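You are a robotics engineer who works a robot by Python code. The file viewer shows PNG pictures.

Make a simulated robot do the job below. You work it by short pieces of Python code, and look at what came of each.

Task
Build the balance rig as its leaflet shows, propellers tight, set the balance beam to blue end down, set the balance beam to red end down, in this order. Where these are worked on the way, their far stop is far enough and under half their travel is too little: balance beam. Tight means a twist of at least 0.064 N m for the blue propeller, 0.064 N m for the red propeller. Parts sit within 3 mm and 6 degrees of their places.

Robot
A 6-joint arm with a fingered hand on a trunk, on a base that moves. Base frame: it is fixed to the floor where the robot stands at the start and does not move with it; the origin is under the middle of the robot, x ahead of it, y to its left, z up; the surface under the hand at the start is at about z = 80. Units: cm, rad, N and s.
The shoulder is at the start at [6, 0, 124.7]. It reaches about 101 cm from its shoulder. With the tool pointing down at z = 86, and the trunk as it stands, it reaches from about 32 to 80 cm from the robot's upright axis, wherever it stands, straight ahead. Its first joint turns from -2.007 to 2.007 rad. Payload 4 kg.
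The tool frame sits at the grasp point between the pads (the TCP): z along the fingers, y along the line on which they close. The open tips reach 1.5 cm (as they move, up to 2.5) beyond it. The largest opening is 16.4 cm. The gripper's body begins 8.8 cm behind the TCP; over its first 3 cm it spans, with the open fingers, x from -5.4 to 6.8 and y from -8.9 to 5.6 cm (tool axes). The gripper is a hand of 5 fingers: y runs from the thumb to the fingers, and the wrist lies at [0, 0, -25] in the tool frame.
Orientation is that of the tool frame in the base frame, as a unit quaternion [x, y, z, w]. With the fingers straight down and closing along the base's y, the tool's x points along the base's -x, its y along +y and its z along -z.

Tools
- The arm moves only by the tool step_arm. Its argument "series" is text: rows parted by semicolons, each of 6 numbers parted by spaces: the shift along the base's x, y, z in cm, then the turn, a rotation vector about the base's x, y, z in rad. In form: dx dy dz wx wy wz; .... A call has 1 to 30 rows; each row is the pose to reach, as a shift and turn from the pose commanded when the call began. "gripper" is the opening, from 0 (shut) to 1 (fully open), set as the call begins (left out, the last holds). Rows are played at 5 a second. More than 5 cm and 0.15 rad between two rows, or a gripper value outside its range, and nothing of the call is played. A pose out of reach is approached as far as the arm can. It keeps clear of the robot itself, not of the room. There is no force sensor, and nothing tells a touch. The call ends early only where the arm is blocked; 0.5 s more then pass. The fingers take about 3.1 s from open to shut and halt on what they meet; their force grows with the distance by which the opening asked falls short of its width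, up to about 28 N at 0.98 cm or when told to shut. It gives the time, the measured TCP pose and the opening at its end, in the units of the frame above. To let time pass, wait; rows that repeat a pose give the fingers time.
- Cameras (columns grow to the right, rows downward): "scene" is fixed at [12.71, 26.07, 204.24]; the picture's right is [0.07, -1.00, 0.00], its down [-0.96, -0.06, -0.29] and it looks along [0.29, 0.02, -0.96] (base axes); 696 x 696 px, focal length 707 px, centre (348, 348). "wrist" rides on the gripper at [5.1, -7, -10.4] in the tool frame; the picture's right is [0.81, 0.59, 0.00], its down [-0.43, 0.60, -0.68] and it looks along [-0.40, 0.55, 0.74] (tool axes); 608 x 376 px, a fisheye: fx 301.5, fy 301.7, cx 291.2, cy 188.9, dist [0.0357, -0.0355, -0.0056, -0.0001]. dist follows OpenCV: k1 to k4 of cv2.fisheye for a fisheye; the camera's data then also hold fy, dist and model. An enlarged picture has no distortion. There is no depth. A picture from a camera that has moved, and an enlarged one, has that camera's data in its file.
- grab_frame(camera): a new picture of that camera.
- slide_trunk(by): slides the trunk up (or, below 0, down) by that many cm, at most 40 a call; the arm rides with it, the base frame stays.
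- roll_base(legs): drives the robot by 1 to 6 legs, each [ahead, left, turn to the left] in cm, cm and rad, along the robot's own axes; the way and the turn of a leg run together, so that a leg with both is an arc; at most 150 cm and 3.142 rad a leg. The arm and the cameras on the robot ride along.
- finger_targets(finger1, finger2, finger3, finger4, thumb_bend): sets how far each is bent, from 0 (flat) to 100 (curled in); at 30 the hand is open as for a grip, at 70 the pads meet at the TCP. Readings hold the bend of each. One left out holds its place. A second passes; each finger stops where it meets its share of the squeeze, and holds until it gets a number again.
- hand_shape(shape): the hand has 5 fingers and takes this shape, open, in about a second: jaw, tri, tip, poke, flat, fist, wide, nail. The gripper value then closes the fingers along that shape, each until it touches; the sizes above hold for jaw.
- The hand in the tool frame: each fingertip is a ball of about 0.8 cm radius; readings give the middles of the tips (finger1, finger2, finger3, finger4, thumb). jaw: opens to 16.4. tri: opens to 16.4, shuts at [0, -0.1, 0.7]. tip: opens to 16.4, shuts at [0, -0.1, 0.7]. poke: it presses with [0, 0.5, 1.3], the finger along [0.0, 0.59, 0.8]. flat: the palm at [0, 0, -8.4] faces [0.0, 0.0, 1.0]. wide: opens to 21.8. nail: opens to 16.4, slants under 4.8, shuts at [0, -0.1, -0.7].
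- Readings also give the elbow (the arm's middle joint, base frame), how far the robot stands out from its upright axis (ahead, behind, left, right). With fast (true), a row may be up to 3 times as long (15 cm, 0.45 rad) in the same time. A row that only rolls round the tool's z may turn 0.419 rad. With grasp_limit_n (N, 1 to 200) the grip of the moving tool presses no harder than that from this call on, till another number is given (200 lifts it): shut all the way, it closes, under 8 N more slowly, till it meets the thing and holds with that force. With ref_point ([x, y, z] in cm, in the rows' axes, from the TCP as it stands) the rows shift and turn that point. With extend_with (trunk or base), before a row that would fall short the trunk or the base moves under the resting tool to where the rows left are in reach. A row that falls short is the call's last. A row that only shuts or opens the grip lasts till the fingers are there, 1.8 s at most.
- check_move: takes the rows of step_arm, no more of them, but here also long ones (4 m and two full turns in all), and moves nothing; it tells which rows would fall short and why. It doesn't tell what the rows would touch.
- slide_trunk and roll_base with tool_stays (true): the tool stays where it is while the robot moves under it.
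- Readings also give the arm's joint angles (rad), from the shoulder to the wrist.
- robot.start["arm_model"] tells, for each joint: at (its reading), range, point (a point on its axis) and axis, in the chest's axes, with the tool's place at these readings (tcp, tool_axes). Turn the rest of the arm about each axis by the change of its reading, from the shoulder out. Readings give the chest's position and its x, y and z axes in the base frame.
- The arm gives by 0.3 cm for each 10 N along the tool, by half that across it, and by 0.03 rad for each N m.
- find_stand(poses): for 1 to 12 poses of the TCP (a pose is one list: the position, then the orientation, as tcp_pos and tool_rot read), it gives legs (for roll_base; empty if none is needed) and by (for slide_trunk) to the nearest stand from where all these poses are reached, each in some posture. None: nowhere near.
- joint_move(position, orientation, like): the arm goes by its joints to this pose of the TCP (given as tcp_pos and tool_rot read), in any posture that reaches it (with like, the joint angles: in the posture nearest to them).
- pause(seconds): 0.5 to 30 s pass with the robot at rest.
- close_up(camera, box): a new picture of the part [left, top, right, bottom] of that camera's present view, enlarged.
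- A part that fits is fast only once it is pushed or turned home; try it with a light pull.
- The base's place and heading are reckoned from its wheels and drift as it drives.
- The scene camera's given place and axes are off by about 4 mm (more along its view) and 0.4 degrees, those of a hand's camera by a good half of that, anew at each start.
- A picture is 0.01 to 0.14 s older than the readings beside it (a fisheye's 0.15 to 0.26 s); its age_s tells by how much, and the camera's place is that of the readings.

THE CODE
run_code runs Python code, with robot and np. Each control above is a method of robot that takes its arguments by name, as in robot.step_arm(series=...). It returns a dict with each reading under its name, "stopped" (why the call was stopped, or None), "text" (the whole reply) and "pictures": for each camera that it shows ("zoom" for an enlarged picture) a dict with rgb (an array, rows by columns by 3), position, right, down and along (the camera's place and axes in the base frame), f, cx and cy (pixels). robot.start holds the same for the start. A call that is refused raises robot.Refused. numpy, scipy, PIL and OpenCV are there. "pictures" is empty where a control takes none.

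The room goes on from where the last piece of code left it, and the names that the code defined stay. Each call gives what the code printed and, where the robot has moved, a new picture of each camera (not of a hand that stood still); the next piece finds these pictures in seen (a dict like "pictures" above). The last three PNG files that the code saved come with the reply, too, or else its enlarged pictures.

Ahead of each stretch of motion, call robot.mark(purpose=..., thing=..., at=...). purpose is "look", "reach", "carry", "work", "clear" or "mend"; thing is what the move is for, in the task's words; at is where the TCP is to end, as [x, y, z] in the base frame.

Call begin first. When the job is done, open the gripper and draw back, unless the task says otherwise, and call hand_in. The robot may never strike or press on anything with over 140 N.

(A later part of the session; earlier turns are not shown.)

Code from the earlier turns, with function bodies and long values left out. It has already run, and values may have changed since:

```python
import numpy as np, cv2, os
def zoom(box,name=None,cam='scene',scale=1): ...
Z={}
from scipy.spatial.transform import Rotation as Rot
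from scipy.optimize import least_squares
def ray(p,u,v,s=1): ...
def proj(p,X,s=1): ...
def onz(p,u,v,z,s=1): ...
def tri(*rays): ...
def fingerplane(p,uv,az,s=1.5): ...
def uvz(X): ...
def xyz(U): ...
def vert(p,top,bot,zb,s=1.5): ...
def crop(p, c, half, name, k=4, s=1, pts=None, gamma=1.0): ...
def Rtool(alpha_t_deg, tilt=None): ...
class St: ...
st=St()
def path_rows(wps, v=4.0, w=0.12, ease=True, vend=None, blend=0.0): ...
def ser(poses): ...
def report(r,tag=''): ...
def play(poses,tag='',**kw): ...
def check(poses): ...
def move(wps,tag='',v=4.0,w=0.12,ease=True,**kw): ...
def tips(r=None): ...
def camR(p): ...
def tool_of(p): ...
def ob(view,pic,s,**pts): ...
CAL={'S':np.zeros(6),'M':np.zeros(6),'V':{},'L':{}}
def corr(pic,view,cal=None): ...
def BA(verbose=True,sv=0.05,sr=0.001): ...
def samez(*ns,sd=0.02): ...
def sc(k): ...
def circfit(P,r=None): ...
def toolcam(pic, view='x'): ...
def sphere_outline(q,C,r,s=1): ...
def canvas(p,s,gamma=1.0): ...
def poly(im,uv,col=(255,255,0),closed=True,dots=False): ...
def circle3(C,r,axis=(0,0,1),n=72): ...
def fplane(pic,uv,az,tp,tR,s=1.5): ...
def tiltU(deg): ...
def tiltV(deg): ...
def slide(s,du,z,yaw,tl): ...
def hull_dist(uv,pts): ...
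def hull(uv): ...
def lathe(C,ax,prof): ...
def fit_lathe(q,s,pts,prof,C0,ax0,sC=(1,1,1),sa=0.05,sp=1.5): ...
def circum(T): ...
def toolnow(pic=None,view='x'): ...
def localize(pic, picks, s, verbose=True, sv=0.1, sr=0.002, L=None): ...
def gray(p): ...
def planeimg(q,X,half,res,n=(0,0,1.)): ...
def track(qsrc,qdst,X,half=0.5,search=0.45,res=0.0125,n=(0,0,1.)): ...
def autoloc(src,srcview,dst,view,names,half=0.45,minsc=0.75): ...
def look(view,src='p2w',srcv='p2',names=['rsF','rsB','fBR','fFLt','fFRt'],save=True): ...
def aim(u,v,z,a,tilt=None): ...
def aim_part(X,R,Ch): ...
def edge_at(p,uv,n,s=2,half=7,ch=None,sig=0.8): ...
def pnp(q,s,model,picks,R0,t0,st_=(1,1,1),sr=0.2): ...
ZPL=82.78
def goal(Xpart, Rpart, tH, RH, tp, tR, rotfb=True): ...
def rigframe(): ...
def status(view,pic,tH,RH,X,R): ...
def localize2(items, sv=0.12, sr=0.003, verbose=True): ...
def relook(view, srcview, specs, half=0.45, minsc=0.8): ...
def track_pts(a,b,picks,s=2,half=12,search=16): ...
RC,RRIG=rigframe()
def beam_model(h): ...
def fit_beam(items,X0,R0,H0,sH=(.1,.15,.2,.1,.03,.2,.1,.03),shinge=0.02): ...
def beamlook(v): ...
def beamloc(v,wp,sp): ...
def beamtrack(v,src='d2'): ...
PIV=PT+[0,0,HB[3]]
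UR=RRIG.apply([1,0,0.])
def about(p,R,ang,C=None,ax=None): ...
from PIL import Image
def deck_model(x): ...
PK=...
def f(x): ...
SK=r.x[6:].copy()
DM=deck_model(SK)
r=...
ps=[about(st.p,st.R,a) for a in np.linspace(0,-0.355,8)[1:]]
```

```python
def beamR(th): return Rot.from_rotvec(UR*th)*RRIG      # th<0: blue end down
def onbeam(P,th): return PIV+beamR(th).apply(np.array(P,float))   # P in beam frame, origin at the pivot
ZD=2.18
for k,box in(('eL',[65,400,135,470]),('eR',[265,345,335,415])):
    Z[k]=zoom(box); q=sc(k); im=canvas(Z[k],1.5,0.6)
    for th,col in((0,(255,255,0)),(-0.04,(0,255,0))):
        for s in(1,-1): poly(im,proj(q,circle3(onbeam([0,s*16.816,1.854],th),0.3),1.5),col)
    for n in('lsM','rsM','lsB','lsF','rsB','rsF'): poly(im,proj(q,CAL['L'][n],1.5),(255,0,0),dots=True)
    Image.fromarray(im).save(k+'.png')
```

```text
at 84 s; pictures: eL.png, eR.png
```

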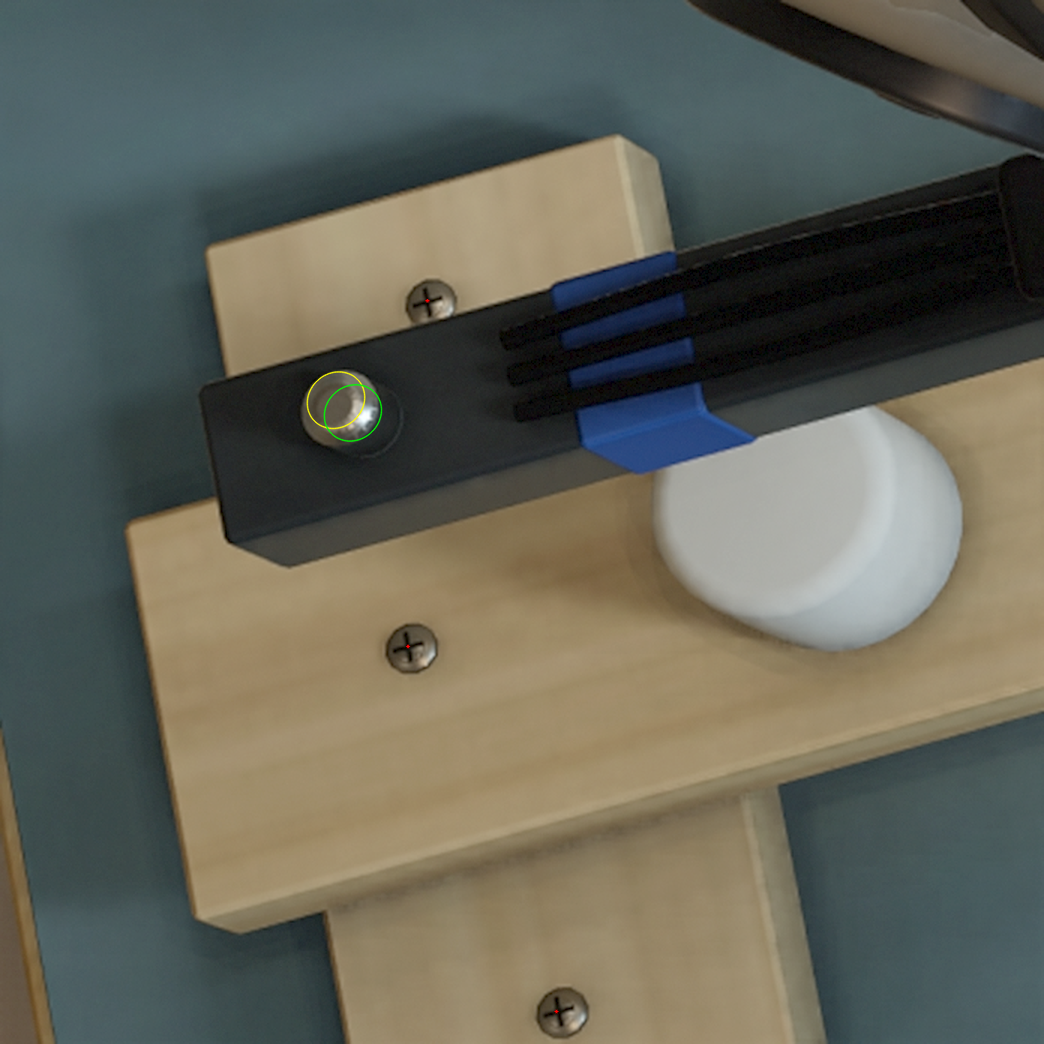

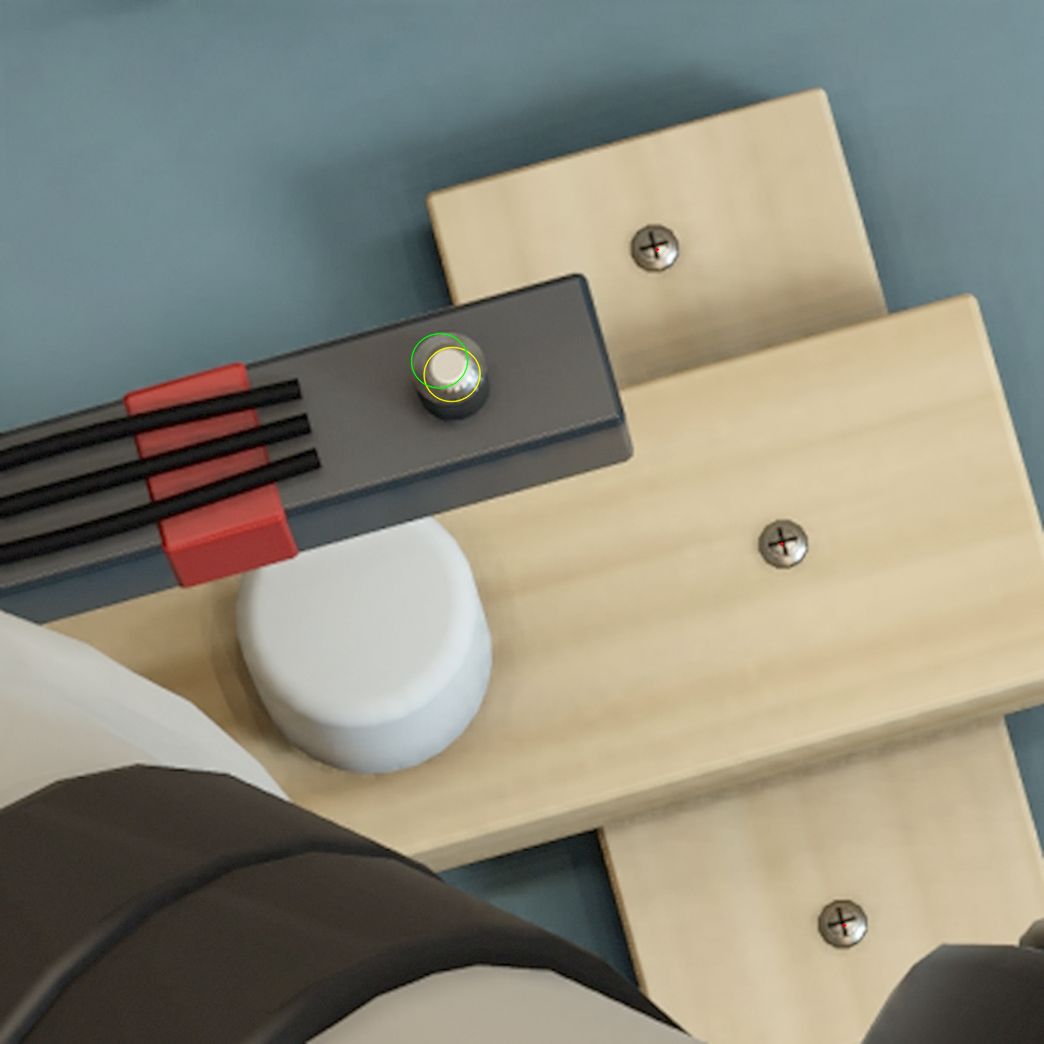

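```python
for side,s in(('L',1),('R',-1)):
    X=onbeam([0,s*16.816,1.854],-0.015)
    for k in('d4','d5','d6','d7'):
        uv,s_=track(sc('e'+side),sc(k+'s'+side),X,half=0.45,search=0.8)
        o,d=ray(sc(k+'s'+side),*uv)
        ths=np.linspace(-0.1,0.1,401); e=[np.linalg.norm(np.cross(onbeam([0,s*16.816,1.854],t)-o,d)) for t in ths]
        print(side,k,round(s_,2),ths[np.argmin(e)].round(4),round(min(e),3))
for k in('d4','d5','d6','d7'):
    tp,tR=tool_of(Z[k]); print(k,uvz(tp),uvz((tR*Rtool(180).inv()).as_rotvec()))
for tag,p,R,r in st.log[-6:]: print(tag,uvz(p),uvz((R*Rtool(180).inv()).as_rotvec()))
```

```text
L d4 0.98 0.016 0.009
L d5 0.98 0.021 0.005
L d6 0.98 0.023 0.002
L d7 0.99 -0.0135 0.008
R d4 0.99 0.008 0.022
R d5 0.99 0.017 0.012
R d6 0.99 0.0205 0.004
R d7 0.99 -0.015 0.0
d4 [50.766 37.647 94.323] [-0.01  -0.1   -0.002]
d5 [50.691 37.714 94.482] [-0.015 -0.103 -0.001]
d6 [50.686 37.697 94.44 ] [-0.013 -0.105  0.   ]
d7 [50.771 37.777 94.341] [-0.071 -0.104  0.   ]
engage [50.769 37.639 95.352] [-0.012 -0.101 -0.002]
slide [50.769 37.639 94.452] [-0.012 -0.101 -0.002]
press [50.769 37.639 93.202] [-0.012 -0.101 -0.002]
pull [50.769 37.639 94.652] [-0.012 -0.101 -0.002]
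unload [50.769 37.639 94.252] [-0.012 -0.101 -0.002]
rock [50.769 37.755 94.242] [-0.072 -0.101  0.001]
at 84 s; pictures: none, as the robot has not moved
```

```python
qd=corr(Z['deck'],'none'); Rd=Rot.from_rotvec(r.x[3:6])*RRIG if False else None
def fdeck(x): return f(np.r_[x,SK]) 
x0=least_squares(lambda x:np.concatenate([(proj(corr(Z[k],'none'),(Rot.from_rotvec(x[3:6])*RRIG).apply(np.array([DM[n] for n in pk]))+PIV+[0,0,2.18]+x[:3],2)-np.array(list(pk.values()))).ravel() for k,pk in PK]),np.zeros(6)).x
Rd=Rot.from_rotvec(x0[3:])*RRIG; td=PIV+[0,0,2.18]+x0[:3]
tp,tR=tool_of(Z['deck']); RdH=tR.inv()*Rd; tdH=tR.inv().apply(td-tp)
names=['DBR','DFR','DFL','LBR','LFR','LFL','LBL','SBR','SFR','SFL','SBL']
P=np.array([DM[n] for n in names])
for k in('d4','d5','d6','d7'):
    qs=toolcam(Z['d7']); qk=toolcam(Z[k]); U=[];PP=[]
    for p in P:
        X=RdH.apply(p)+tdH; u0=proj(qs,X)
        if not(20<u0[0]<588 and 20<u0[1]<588): continue
        uv,s_=track(qs,qk,X,half=0.35,search=0.3,n=RdH.apply([0,0,1.]))
        if s_>0.85: U.append(uv);PP.append(p)
    U=np.array(U);PP=np.array(PP)
    rr=least_squares(lambda x:(proj(qk,RdH.apply(Rot.from_rotvec(x[3:]).apply(PP)+x[:3])+tdH)-U).ravel(),np.zeros(6))
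    print(k,len(U),rr.x.round(4),np.abs(rr.fun).max().round(2))
Image.fromarray(np.hstack([Z['d6']['rgb'],Z['d7']['rgb']])).save('a.png')
```

```text
d4 11 [-0.032 -0.029  0.12  -0.023  0.004  0.001] 0.45
d5 11 [-0.022 -0.012 -0.026 -0.012  0.003 -0.001] 0.26
d6 11 [-0.002  0.004 -0.04  -0.009  0.001 -0.004] 0.45
d7 11 [0. 0. 0. 0. 0. 0.] 0.0
at 84 s; pictures: a.png
```

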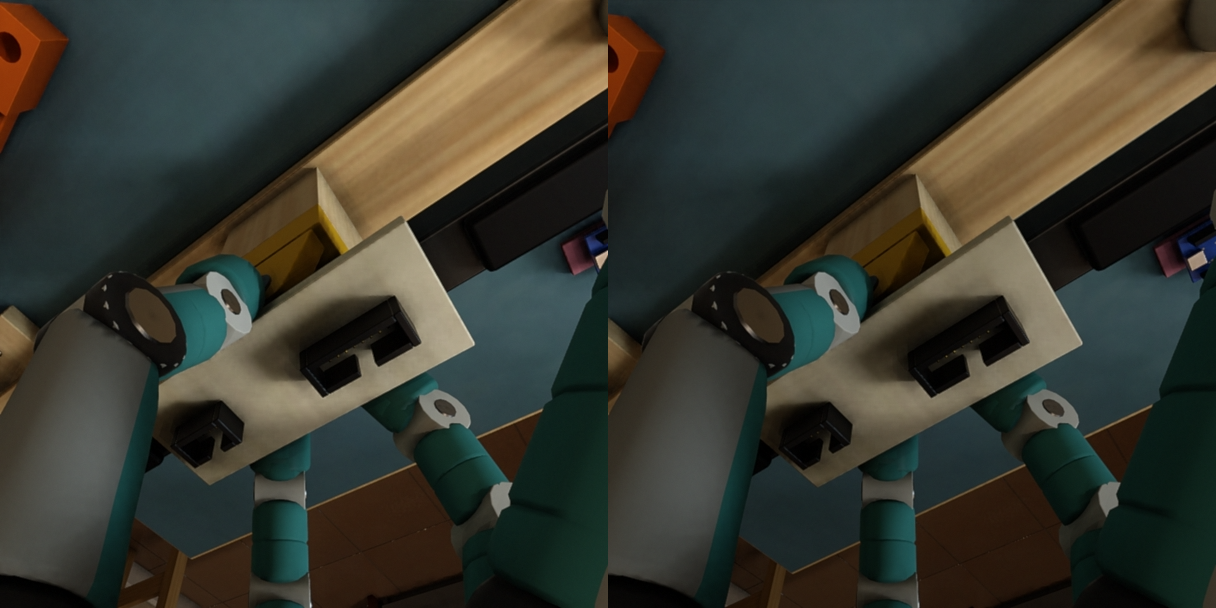

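```python
pe,Re=about(st.p,st.R,-0.355)
robot.mark(purpose='work',thing='balance beam (rest it on its stop for plugging the purple board)',at=pe.round(1).tolist())
vel=np.array([.4,.8,1,1,1,.8,.5,.25]); an=-0.355*np.cumsum(vel)/vel.sum()
p_,R_=st.p.copy(),st.R
r=play([about(p_,R_,a) for a in an],'tilt blue'); tips()
def beamangle(sides=('L','R'),th0=0.0,tag='e2'):
    out=[]
    for side,s in(('L',1),('R',-1)):
        if side not in sides: continue
        X=onbeam([0,s*16.816,1.854],th0); c=proj(corr(SFULL,'S'),X); box=[int(c[0]-35),int(c[1]-35),int(c[0]+35),int(c[1]+35)]
        k=tag+side; Z[k]=zoom(box); q=sc(k); im=canvas(Z[k],1.5,0.6)
        for th,col in((th0,(255,255,0)),(th0-0.04,(0,255,0))):
            poly(im,proj(q,circle3(onbeam([0,s*16.816,1.854],th),0.2,beamR(th).apply([0,0,1.])),1.5),col)
        Image.fromarray(im).save(k+'.png')
SFULL=robot.grab_frame(camera='scene')['pictures']['scene']
beamangle(th0=-0.36)
Z['deck2']=zoom([205,60,415,270],'deck2.png',cam='wrist')
```

```text
tilt blue t 85.5 stopped None uvz [50.778 38.329 94.45 ] err(uvz) [ 0.01  -0.085  0.402] rot err [ 0.012  0.003 -0.011] open 10.63
tips [[11.74, -3.83, -1.48], [1.82, 2.52, 0.91], [-1.72, 2.48, 0.75], [-11.18, -3.62, -1.06], [-0.05, -2.04, 1.11]] r [12.349  3.109  3.018 11.751  2.041] bend [0.0, 58.0, 59.0, 0.0, 70.0] q [-1.21, 1.018, 0.0, 1.241, -0.37, 1.171, -2.087]
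at 86 s; pictures: scene, wrist, e2L.png, e2R.png, deck2.png
```

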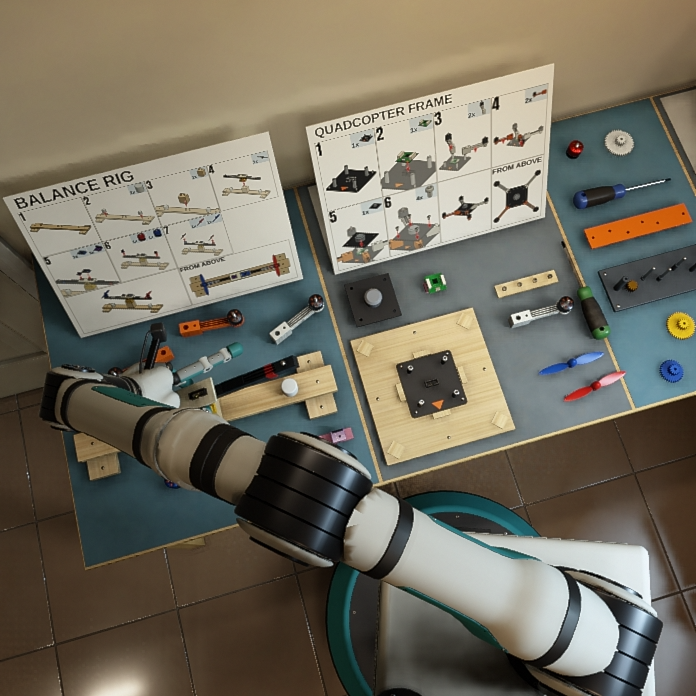

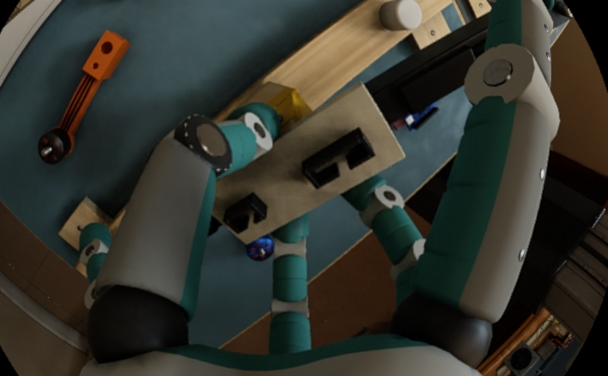

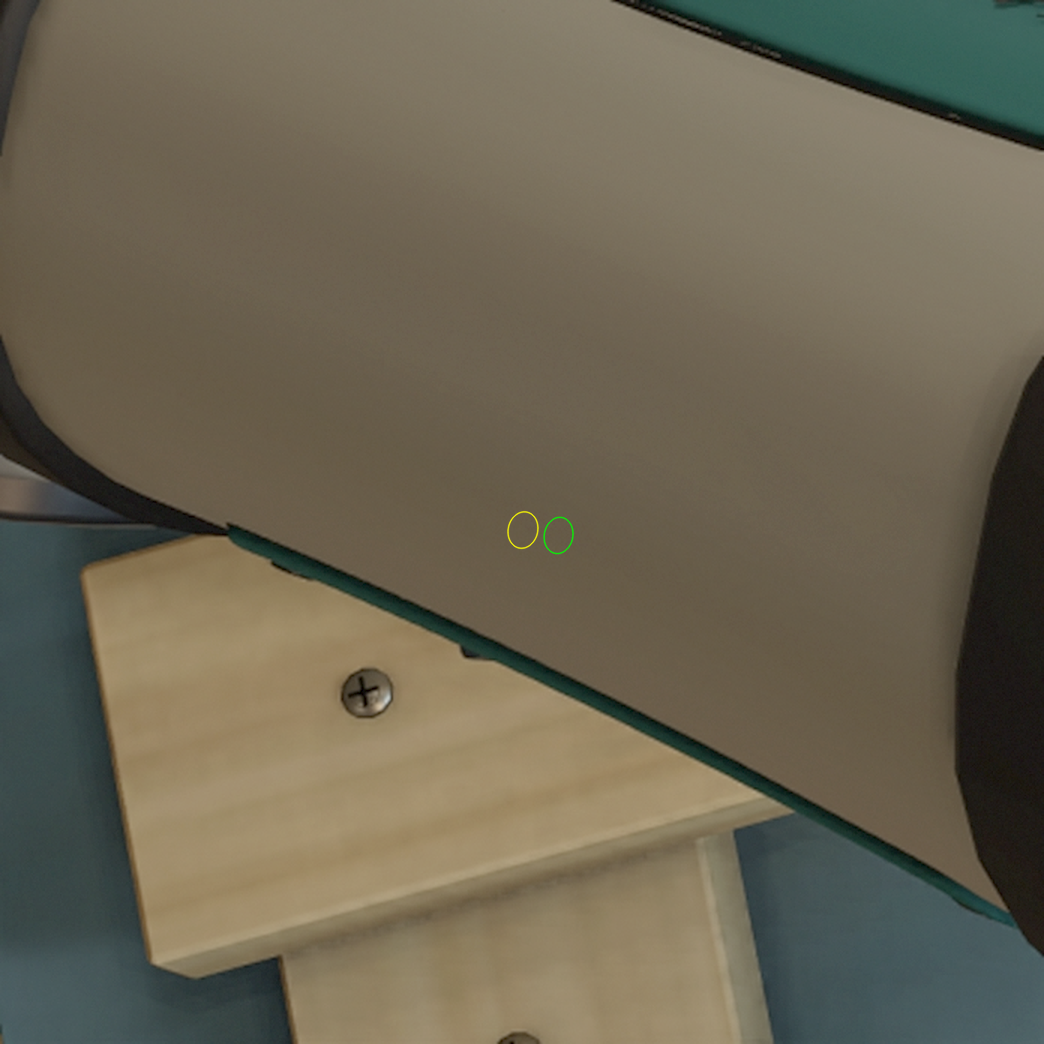

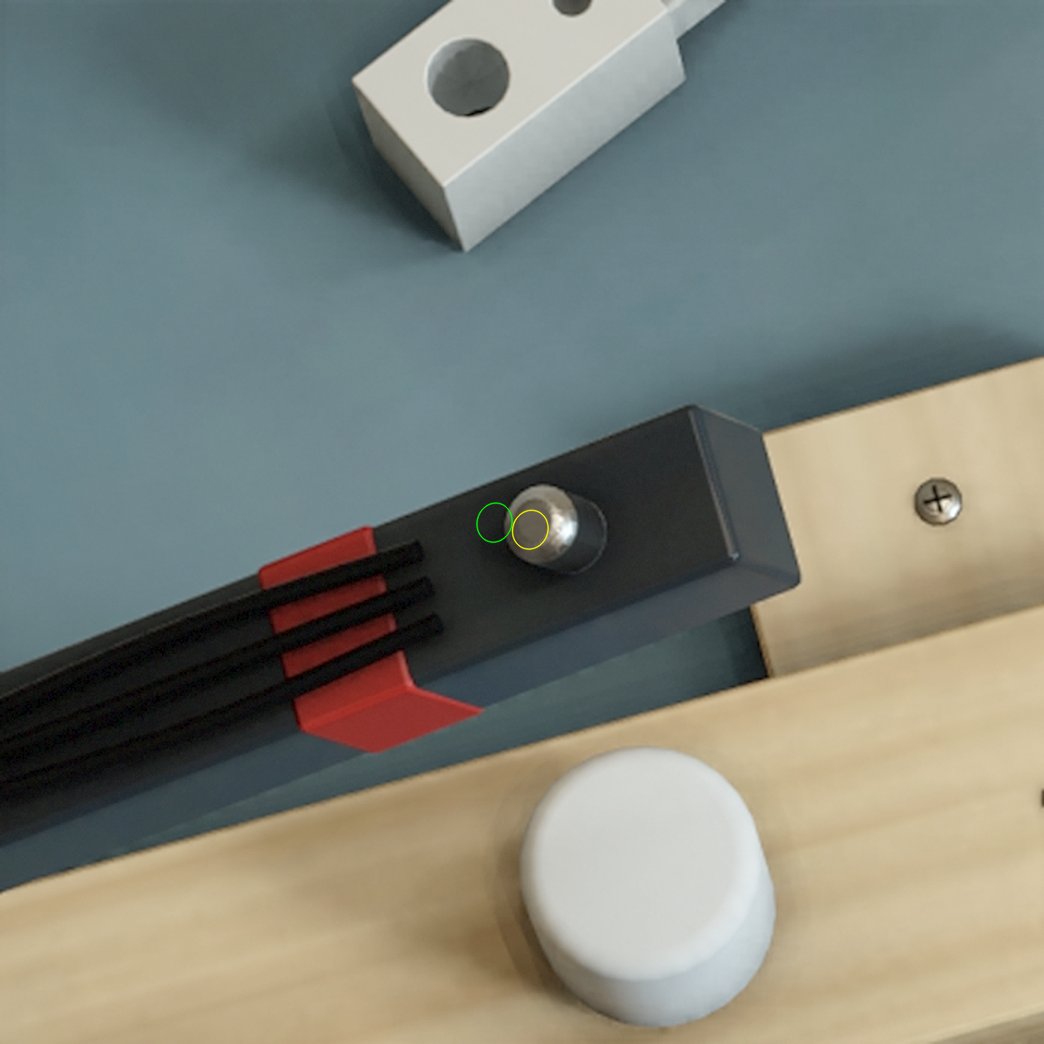

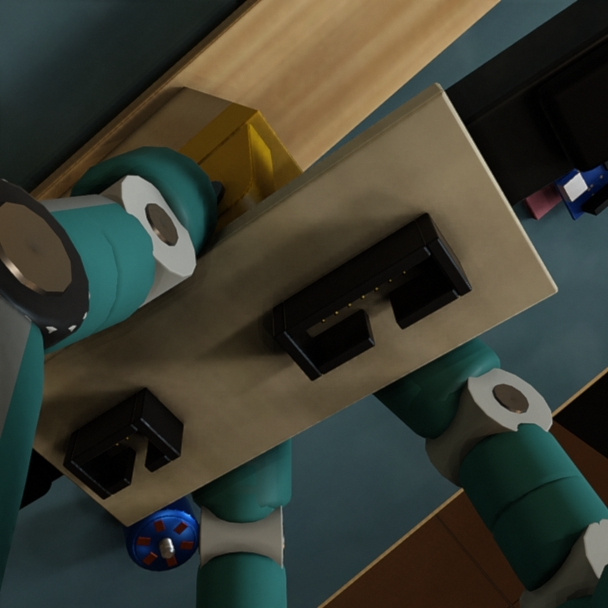

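```python
qs=toolcam(Z['deck']); qk=toolcam(Z['deck2']); U=[];PP=[]
for p in P:
    X=RdH.apply(p)+tdH; u0=proj(qs,X)
    uv,s_=track(qs,qk,X,half=0.35,search=0.4,n=RdH.apply([0,0,1.]))
    if s_>0.8: U.append(uv);PP.append(p)
U=np.array(U);PP=np.array(PP)
rr=least_squares(lambda x:(proj(qk,RdH.apply(Rot.from_rotvec(x[3:]).apply(PP)+x[:3])+tdH)-U).ravel(),np.zeros(6))
print(len(U),rr.x.round(4),np.abs(rr.fun).max().round(2))
# geometry of the stop contact
for hb in(0.5,0.6,0.7):
  for th in np.arange(0.30,0.45,0.002):
    # underside of the beam at distance hb below the pivot; stop edge (rounded 0.25) at v=15-1.4+.25
    c=np.array([15.03-1.4+0.25,ZPL+2.6-0.25-PIV[2]]); n=np.array([np.sin(th),np.cos(th)])
    if c@n+0.25>-hb: print(hb,th); break
print(uvz((CAL['L']['pFL']+CAL['L']['pFR'])/2), uvz(CAL['L']['pBL']))
```

```text
11 [ 0.024  0.024 -0.005 -0.014 -0.009  0.012] 8.95
0.5 0.4300000000000001
0.6 0.4240000000000001
0.7 0.4180000000000001
[39.547 16.511 81.398] [41.494 17.658 81.327]
at 86 s; pictures: none, as the robot has not moved
```

```python
nB=beamR(-0.36).apply([0,0,1.])
up1=(st.p+nB*4.5,st.R)
w1=(xyz([46.5,32,104]),Rtool(120,tiltU(-12)))
w2=(xyz([41.0,19,101]),Rtool(25))
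w3=aim(40.72,16.51,93,0)
w4=aim(40.72,16.51,84.2,0)
ps=path_rows([up1,w1,w2,w3,w4],v=4.0,w=0.145)
print(len(ps)); print(check(ps))
# clearance of finger tips / camera / knuckles from the beam
def hand_pts(rt=3.0,zt=-0.75):
    pts=[]
    for az,spare in((270,0),(54,0),(126,0),(-18,1),(198,1)):
        c,s=np.cos(np.radians(az)),np.sin(np.radians(az))
        chain=[(4.5,-9),(9.0,-5.5),(11.3,-3.2),(12.2,-1.1)] if spare else [(4.5,-9),(7.2,-5),(5.0,-2.2),(rt,zt)]
        for (a,b),(c2,d2) in zip(chain[:-1],chain[1:]):
            for t in np.linspace(0,1,5): r_=a+(c2-a)*t; pts.append([r_*c,r_*s,b+(d2-b)*t,1.15])
    pts.append([5.1,-7,-11.5,2.6]); pts.append([0,0,-12,6.5])
    return np.array(pts)
def beam_clear(p,R,th,H=None,extra=0):
    H=hand_pts() if H is None else H
    Wp=R.apply(H[:,:3])+p; B=beamR(th).inv().apply(Wp-PIV)
    boxes=[((0,0,0.5),(0.85,18.4,1.4)),((0,0,2.2),(2,4.7,1.0+extra))]
    d=np.min([np.linalg.norm(np.maximum(np.abs(B-c)-h,0),axis=1) for c,h in boxes],axis=0)-H[:,3]
    return d.min(),int(d.argmin())
print([round(beam_clear(p,R,-0.36)[0],1) for p,R in ps])
print(beam_clear(*aim(40.72,16.51,80.6,0),-0.36))
```

```text
28
would fall short: row 25, 26, 27, 28 (row 25: joint 6 at its end (1 is at the shoulder); short by 0.7 cm and 1.676 rad; another posture of the arm reaches the last pose; with extend_with the robot looks for a place from which the rows are in reach)
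fingertips at the last pose, as now bent (base frame): [[25.2, 39.0, 85.7], [34.5, 31.7, 83.3], [35.7, 28.5, 83.4], [33.1, 17.5, 85.3], [30.8, 28.5, 83.1]]
[np.float64(-0.5), np.float64(2.5), np.float64(2.9), np.float64(3.4), np.float64(3.9), np.float64(4.4), np.float64(4.8), np.float64(5.3), np.float64(5.8), np.float64(6.1), np.float64(5.9), np.float64(5.7), np.float64(5.7), np.float64(4.8), np.float64(3.7), np.float64(3.9), np.float64(4.0), np.float64(3.6), np.float64(3.1), np.float64(3.0), np.float64(3.6), np.float64(4.3), np.float64(3.6), np.float64(2.3), np.float64(2.1), np.float64(3.3), np.float64(3.1), np.float64(3.3)]
(np.float64(4.558217334259412), 76)
at 86 s; pictures: scene, wrist
```

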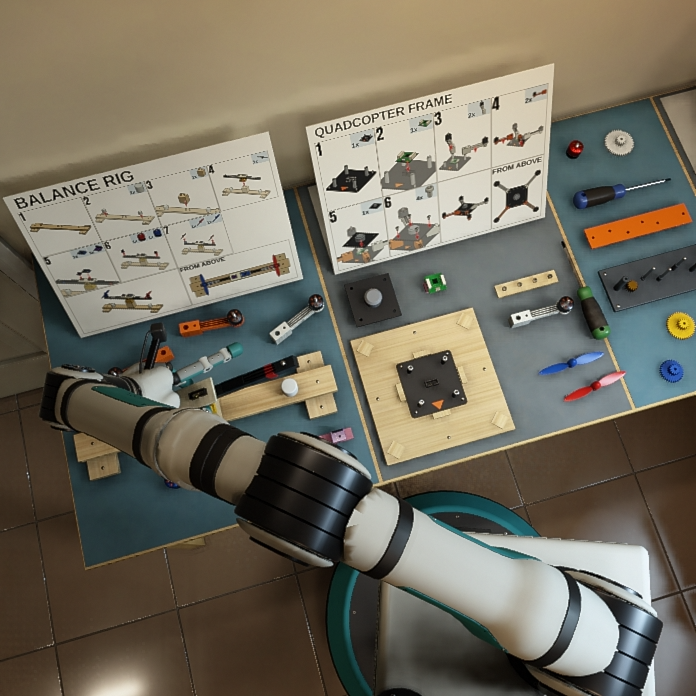

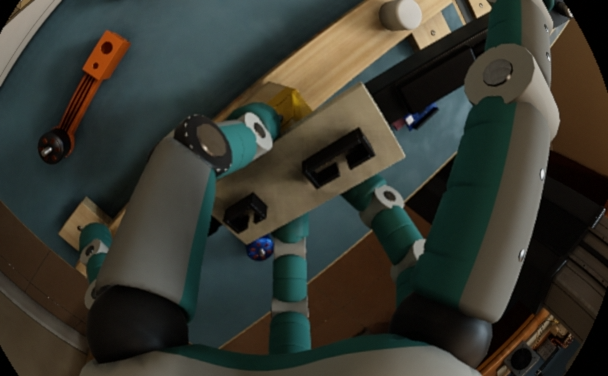

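```python
AM=robot.start['arm_model']; print(AM)
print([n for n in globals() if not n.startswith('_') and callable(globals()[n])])
for tag,p,R,r_ in st.log:
    if 'joint angles' in r_: print(tag,uvz(p).round(1),r_['joint angles'],r_['chest position'])
```

```text
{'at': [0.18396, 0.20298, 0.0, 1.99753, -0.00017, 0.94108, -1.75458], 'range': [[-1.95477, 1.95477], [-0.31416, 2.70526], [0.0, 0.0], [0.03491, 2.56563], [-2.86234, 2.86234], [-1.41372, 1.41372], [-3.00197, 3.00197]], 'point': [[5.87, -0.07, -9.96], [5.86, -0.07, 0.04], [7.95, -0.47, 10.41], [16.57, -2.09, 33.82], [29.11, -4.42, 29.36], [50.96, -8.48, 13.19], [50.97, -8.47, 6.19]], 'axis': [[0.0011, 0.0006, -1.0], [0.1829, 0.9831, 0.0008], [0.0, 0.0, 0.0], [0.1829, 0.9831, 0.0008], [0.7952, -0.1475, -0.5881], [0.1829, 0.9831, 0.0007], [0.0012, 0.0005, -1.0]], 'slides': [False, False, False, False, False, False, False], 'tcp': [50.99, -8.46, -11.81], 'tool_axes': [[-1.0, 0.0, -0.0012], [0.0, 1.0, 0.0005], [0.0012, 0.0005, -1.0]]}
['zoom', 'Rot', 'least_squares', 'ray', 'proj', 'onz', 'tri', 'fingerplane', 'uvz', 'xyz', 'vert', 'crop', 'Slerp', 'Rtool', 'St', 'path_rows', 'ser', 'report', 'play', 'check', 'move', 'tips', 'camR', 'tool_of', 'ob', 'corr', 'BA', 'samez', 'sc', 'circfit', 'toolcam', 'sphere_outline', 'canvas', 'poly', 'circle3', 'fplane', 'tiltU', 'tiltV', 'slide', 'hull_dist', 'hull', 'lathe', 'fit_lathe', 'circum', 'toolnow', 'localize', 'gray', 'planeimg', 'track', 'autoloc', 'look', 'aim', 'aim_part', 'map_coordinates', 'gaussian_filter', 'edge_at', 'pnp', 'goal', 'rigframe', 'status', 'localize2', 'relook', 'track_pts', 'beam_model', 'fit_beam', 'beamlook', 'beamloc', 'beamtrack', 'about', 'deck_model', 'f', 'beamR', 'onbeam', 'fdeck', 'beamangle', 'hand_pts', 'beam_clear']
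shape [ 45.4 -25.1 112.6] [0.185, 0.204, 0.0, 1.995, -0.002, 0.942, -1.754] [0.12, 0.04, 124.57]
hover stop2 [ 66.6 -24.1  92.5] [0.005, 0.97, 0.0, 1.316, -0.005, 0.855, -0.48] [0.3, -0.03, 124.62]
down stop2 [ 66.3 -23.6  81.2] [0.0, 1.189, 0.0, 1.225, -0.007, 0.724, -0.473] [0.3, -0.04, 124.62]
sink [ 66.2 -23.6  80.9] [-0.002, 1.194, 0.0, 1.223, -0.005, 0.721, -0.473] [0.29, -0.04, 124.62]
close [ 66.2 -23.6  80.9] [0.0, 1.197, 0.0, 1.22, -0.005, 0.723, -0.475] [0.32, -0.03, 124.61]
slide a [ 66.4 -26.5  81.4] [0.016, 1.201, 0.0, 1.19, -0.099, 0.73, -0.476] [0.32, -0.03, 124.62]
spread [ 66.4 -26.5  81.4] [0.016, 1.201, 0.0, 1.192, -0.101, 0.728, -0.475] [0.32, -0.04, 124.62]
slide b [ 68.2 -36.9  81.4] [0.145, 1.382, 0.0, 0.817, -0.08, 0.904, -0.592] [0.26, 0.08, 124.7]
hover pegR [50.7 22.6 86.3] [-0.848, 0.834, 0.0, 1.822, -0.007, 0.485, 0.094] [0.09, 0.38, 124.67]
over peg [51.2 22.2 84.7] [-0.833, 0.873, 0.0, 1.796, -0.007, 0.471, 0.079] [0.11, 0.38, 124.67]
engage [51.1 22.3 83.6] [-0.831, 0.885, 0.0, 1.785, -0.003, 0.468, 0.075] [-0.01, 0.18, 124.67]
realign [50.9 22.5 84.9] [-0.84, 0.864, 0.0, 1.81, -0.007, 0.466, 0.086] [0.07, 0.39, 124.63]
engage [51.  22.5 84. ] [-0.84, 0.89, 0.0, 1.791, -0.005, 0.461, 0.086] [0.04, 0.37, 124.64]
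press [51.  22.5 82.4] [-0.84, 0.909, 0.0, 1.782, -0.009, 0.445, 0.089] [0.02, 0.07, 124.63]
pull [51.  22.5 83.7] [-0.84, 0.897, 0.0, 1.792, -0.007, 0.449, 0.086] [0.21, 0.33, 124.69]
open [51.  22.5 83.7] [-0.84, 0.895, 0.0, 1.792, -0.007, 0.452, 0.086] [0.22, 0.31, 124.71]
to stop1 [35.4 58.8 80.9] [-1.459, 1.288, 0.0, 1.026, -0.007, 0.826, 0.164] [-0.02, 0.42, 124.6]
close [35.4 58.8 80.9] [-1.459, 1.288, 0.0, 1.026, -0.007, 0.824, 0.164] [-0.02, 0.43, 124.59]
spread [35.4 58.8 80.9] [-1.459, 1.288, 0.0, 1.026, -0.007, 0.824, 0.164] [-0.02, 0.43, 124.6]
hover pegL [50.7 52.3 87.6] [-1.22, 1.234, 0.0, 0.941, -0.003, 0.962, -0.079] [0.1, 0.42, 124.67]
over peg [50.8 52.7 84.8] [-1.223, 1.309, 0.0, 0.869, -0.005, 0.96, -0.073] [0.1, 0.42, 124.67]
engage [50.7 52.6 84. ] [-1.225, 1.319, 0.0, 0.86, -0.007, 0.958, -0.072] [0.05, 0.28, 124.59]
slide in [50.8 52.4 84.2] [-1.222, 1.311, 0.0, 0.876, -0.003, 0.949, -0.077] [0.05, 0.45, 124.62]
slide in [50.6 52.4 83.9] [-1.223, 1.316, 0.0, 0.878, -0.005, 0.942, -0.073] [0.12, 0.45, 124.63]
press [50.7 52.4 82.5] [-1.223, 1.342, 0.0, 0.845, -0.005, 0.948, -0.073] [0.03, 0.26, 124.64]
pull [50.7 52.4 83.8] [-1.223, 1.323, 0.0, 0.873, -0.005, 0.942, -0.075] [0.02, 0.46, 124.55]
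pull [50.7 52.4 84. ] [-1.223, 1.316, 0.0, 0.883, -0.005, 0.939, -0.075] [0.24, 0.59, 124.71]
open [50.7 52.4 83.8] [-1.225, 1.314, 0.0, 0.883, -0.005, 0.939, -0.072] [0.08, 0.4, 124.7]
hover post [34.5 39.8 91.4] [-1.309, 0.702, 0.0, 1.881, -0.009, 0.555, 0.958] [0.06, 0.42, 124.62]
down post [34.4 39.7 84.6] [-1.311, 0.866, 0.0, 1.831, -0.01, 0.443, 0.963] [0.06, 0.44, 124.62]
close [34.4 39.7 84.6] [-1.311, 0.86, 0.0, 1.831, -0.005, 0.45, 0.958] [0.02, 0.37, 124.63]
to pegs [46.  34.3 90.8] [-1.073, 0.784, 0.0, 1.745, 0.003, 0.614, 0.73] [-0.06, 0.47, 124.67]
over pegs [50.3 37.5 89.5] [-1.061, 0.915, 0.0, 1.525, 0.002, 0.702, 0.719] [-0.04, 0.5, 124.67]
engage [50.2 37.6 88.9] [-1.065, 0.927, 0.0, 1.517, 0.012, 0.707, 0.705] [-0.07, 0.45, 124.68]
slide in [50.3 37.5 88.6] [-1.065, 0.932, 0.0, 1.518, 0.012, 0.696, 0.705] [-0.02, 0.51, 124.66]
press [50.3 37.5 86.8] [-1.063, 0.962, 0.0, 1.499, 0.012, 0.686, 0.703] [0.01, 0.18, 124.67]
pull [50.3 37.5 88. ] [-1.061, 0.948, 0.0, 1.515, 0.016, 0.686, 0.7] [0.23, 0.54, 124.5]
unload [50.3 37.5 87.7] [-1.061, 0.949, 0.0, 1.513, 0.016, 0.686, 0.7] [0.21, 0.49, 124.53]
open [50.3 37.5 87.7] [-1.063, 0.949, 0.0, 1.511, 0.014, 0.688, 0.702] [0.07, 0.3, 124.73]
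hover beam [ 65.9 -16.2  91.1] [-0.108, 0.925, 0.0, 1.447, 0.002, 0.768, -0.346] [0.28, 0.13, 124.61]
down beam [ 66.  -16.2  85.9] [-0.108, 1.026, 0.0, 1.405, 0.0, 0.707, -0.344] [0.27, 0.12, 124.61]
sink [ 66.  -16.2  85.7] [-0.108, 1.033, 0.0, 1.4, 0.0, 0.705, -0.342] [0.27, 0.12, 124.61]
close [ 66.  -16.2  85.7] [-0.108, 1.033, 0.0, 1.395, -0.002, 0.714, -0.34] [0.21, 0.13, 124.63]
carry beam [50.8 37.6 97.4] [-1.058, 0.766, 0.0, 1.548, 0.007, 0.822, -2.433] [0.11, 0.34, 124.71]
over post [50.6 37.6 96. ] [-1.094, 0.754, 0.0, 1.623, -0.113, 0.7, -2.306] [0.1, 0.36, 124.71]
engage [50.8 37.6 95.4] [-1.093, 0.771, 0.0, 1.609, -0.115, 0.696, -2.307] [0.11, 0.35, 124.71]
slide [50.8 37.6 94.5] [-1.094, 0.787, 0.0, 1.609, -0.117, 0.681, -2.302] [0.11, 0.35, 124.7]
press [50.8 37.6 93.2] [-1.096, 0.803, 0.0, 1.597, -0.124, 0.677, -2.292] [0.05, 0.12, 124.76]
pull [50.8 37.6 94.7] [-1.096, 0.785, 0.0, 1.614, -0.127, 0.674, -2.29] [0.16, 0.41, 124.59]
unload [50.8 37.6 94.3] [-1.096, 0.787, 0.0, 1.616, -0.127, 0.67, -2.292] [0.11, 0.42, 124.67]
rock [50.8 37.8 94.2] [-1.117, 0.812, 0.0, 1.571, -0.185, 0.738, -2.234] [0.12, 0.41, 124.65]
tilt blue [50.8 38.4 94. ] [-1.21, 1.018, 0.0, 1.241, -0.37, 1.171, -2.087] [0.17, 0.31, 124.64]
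at 86 s; pictures: none, as the robot has not moved
```

```python
Q0=np.array(AM['at']); QP=np.array(AM['point']); QA=np.array(AM['axis']); QRG=np.array(AM['range']); T0=np.array(AM['tcp']); TR0=Rot.from_matrix(np.array(AM['tool_axes']).T)
JI=[0,1,3,4,5,6]
def fk(q,chest=None,cR=None,pts=False):
    R=Rot.identity(); t=np.zeros(3); out=[]
    for i in JI:
        a=QA[i]/np.linalg.norm(QA[i]); out.append(R.apply(QP[i])+t)
        Ri=Rot.from_rotvec(a*(q[i]-Q0[i])); t=t+R.apply(QP[i]-Ri.apply(QP[i])); R=R*Ri
    chest=np.array([0.15,0.2,124.65]) if chest is None else np.array(chest); cR=cR or Rot.identity()
    p=cR.apply(R.apply(T0)+t)+chest
    if pts: return cR.apply(np.array(out))+chest
    return p,cR*R*TR0
def ik(p,R,q0,chest=None,cR=None):
    def g(x):
        q=np.zeros(7);q[JI]=x; pp,RR=fk(q,chest,cR); return np.r_[pp-p,30*(RR*R.inv()).as_rotvec()]
    s=least_squares(g,np.array(q0)[JI]); q=np.zeros(7);q[JI]=s.x; return q,np.abs(s.fun).max()
def qpath(ps,q0=None,chest=None,cR=None):
    q=np.array(st.last['joint angles'] if q0 is None else q0); out=[]
    for p,R in ps:
        q,e=ik(p,R,q,chest,cR); out.append(np.r_[q,e])
    return np.array(out)
pp,RR=fk(st.last['joint angles'],st.last['chest position']); print(pp,st.last['tcp_pos'],(RR*Rot.from_quat(st.last['tool_rot']).inv()).as_rotvec())
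print(qpath(ps)[::2].round(2))
print(check(ps[:20]))
```

```text
[34.905 53.118 94.513] [34.95, 53.16, 94.45] [ 0.002 -0.002  0.   ]
[[-1.22  1.02  0.    1.2  -0.37  1.21 -2.1   0.  ]
 [-1.21  0.95  0.    1.24 -0.33  1.24 -1.99  0.  ]
 [-1.18  0.85  0.    1.37 -0.28  1.19 -1.76  0.  ]
 [-1.15  0.75  0.    1.5  -0.23  1.12 -1.53  0.  ]
 [-1.12  0.64  0.    1.63 -0.19  1.05 -1.3   0.  ]
 [-1.08  0.57  0.    1.73 -0.15  0.99 -1.08  0.  ]
 [-1.05  0.53  0.    1.82 -0.12  0.93 -0.85  0.  ]
 [-1.01  0.48  0.    1.91 -0.08  0.87 -0.63  0.  ]
 [-0.97  0.43  0.    2.   -0.05  0.79 -0.41  0.  ]
 [-0.93  0.38  0.    2.1  -0.02  0.71 -0.19  0.  ]
 [-0.89  0.33  0.    2.19 -0.    0.63  0.03  0.  ]
 [-0.85  0.4   0.    2.23  0.    0.51  0.27  0.  ]
 [-0.83  0.54  0.    2.24  0.    0.37  0.48  0.  ]
 [-0.83  0.72  0.    2.18  0.    0.24  0.48  0.  ]]
every row is in reach
fingertips at the last pose, as now bent (base frame): [[20.4, 36.7, 103.1], [32.1, 36.6, 100.6], [35.0, 34.7, 100.7], [39.8, 24.5, 102.9], [31.1, 31.8, 100.5]]
at 86 s; pictures: scene, wrist
```

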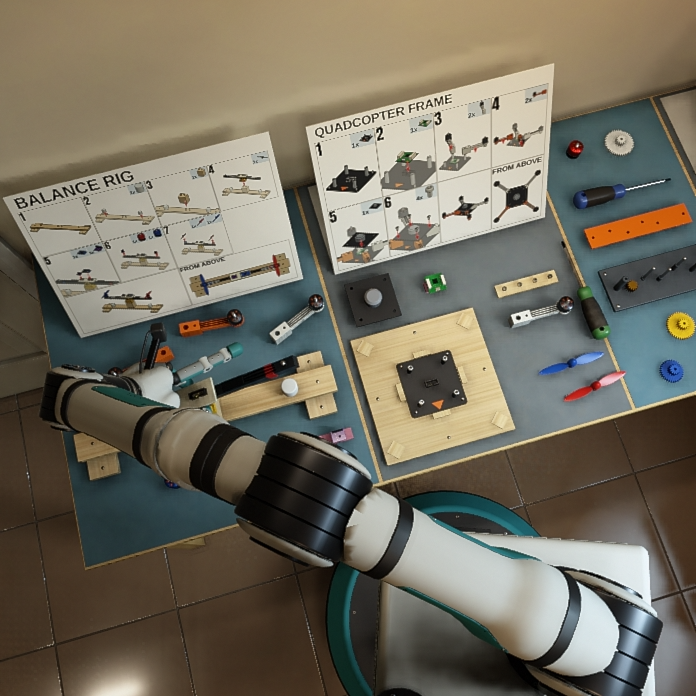

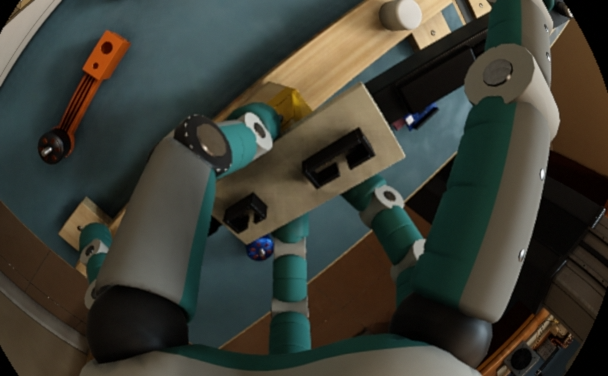

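```python
robot.mark(purpose='clear',thing='balance beam',at=up1[0].round(1).tolist())
p_,R_=st.p.copy(),st.R
r=play([(p_,R_)]+path_rows([(p_+nB*4.5,Rot.from_rotvec(nB*-0.12)*R_)],v=3.0),'release',gripper=0.42); tips()
if not r['stopped']:
    robot.mark(purpose='reach',thing='purple board',at=w4[0].round(1).tolist())
    ps=path_rows([w1,w2,w3,w4],v=4.0,w=0.145)
    print(len(ps),(ps[-1][1]*st.R.inv()).magnitude(),min(beam_clear(p,R,-0.36)[0] for p,R in ps))
    c=check(ps); print(c)
    if c.startswith('every row'):
        r=play(ps,'hover purple',gripper=0.26); tips()
        Z['f1']=zoom([200,90,400,290],'f1.png',cam='wrist')
```

```text
release t 87.5 stopped None uvz [50.576 40.025 98.58 ] err(uvz) [-0.19   0.026  0.321] rot err [0.002 0.001 0.005] open 6.88
tips [[11.23, -3.62, -1.07], [2.53, 3.4, 0.52], [-2.63, 3.47, 0.51], [-11.34, -3.58, -1.06], [0.03, -4.32, 0.52]] r [11.799  4.238  4.354 11.892  4.32 ] bend [0.0, 54.0, 53.0, 0.0, 52.0] q [-1.23, 0.99, 0.0, 1.178, -0.361, 1.278, -1.997]
26 3.041945766273217 2.070657757335726
every row is in reach
fingertips at the last pose, as now bent (base frame): [[25.6, 38.6, 85.3], [35.1, 32.7, 83.7], [36.9, 27.9, 83.7], [33.2, 17.4, 85.3], [28.8, 27.8, 83.7]]
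hover purple t 93.2 stopped None uvz [40.685 16.819 83.88 ] err(uvz) [-0.035  0.309 -0.17 ] rot err [-0.001  0.002 -0.002] open 4.18
tips [[10.98, -3.5, -0.72], [1.76, 2.32, -0.83], [-1.68, 2.37, -0.73], [-11.1, -3.57, -0.89], [0.02, -2.92, -0.66]] r [11.524  2.912  2.905 11.66   2.92 ] bend [3.0, 64.0, 64.0, 0.0, 54.0] q [-0.834, 0.756, 0.0, 2.169, 0.007, 0.216, 0.485]
at 93 s; pictures: scene, wrist, f1.png
```

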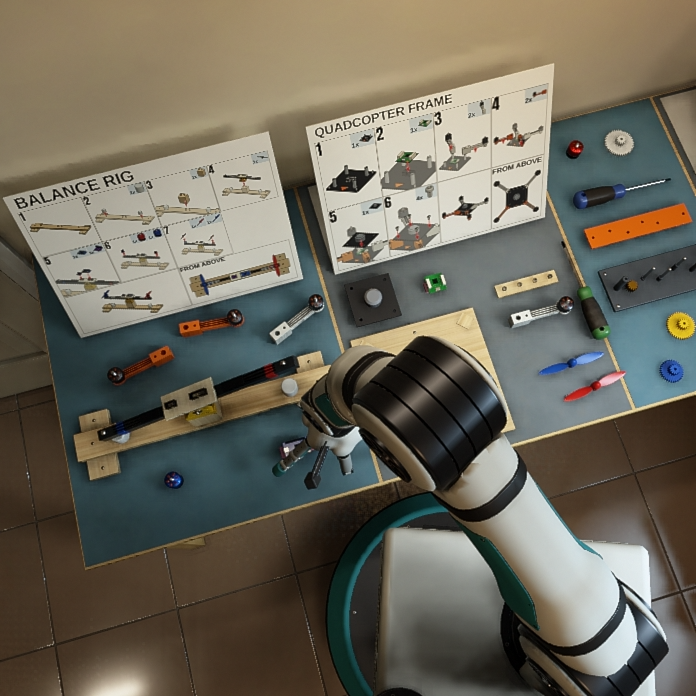

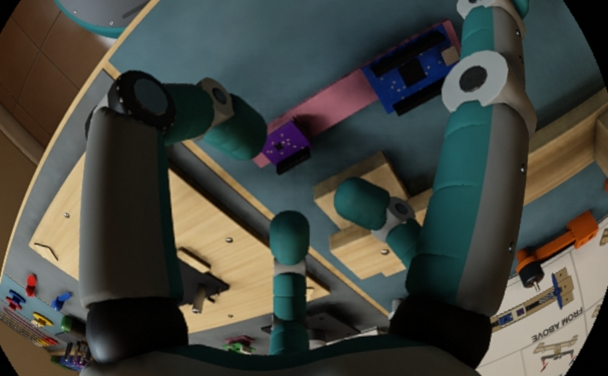

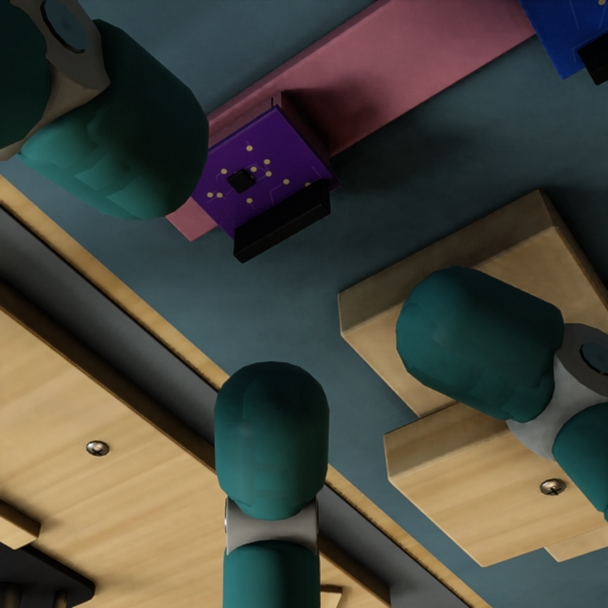

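```python
beamangle(th0=-0.36,tag='e3')
def deckpt(n,th): return onbeam(np.array(DM[n] if isinstance(n,str) else n,float)+[0,0,ZD],th)
def draw_deck(im,q,s,th,col=(255,255,0),off=np.zeros(3)):
    for g in(['DBR','DFR','DFL','DBL'],['LBR','LFR','LFL','LBL'],['SBR','SFR','SFL','SBL']):
        poly(im,proj(q,np.array([deckpt(n,th) for n in g])+off,s),col)
Z['e3C']=zoom([150,365,230,445]); im=canvas(Z['e3C'],1.8,0.6); draw_deck(im,sc('e3C'),1.8,-0.36); Image.fromarray(im).save('e3C.png')
```

```text
at 93 s; pictures: e3L.png, e3R.png, e3C.png
```

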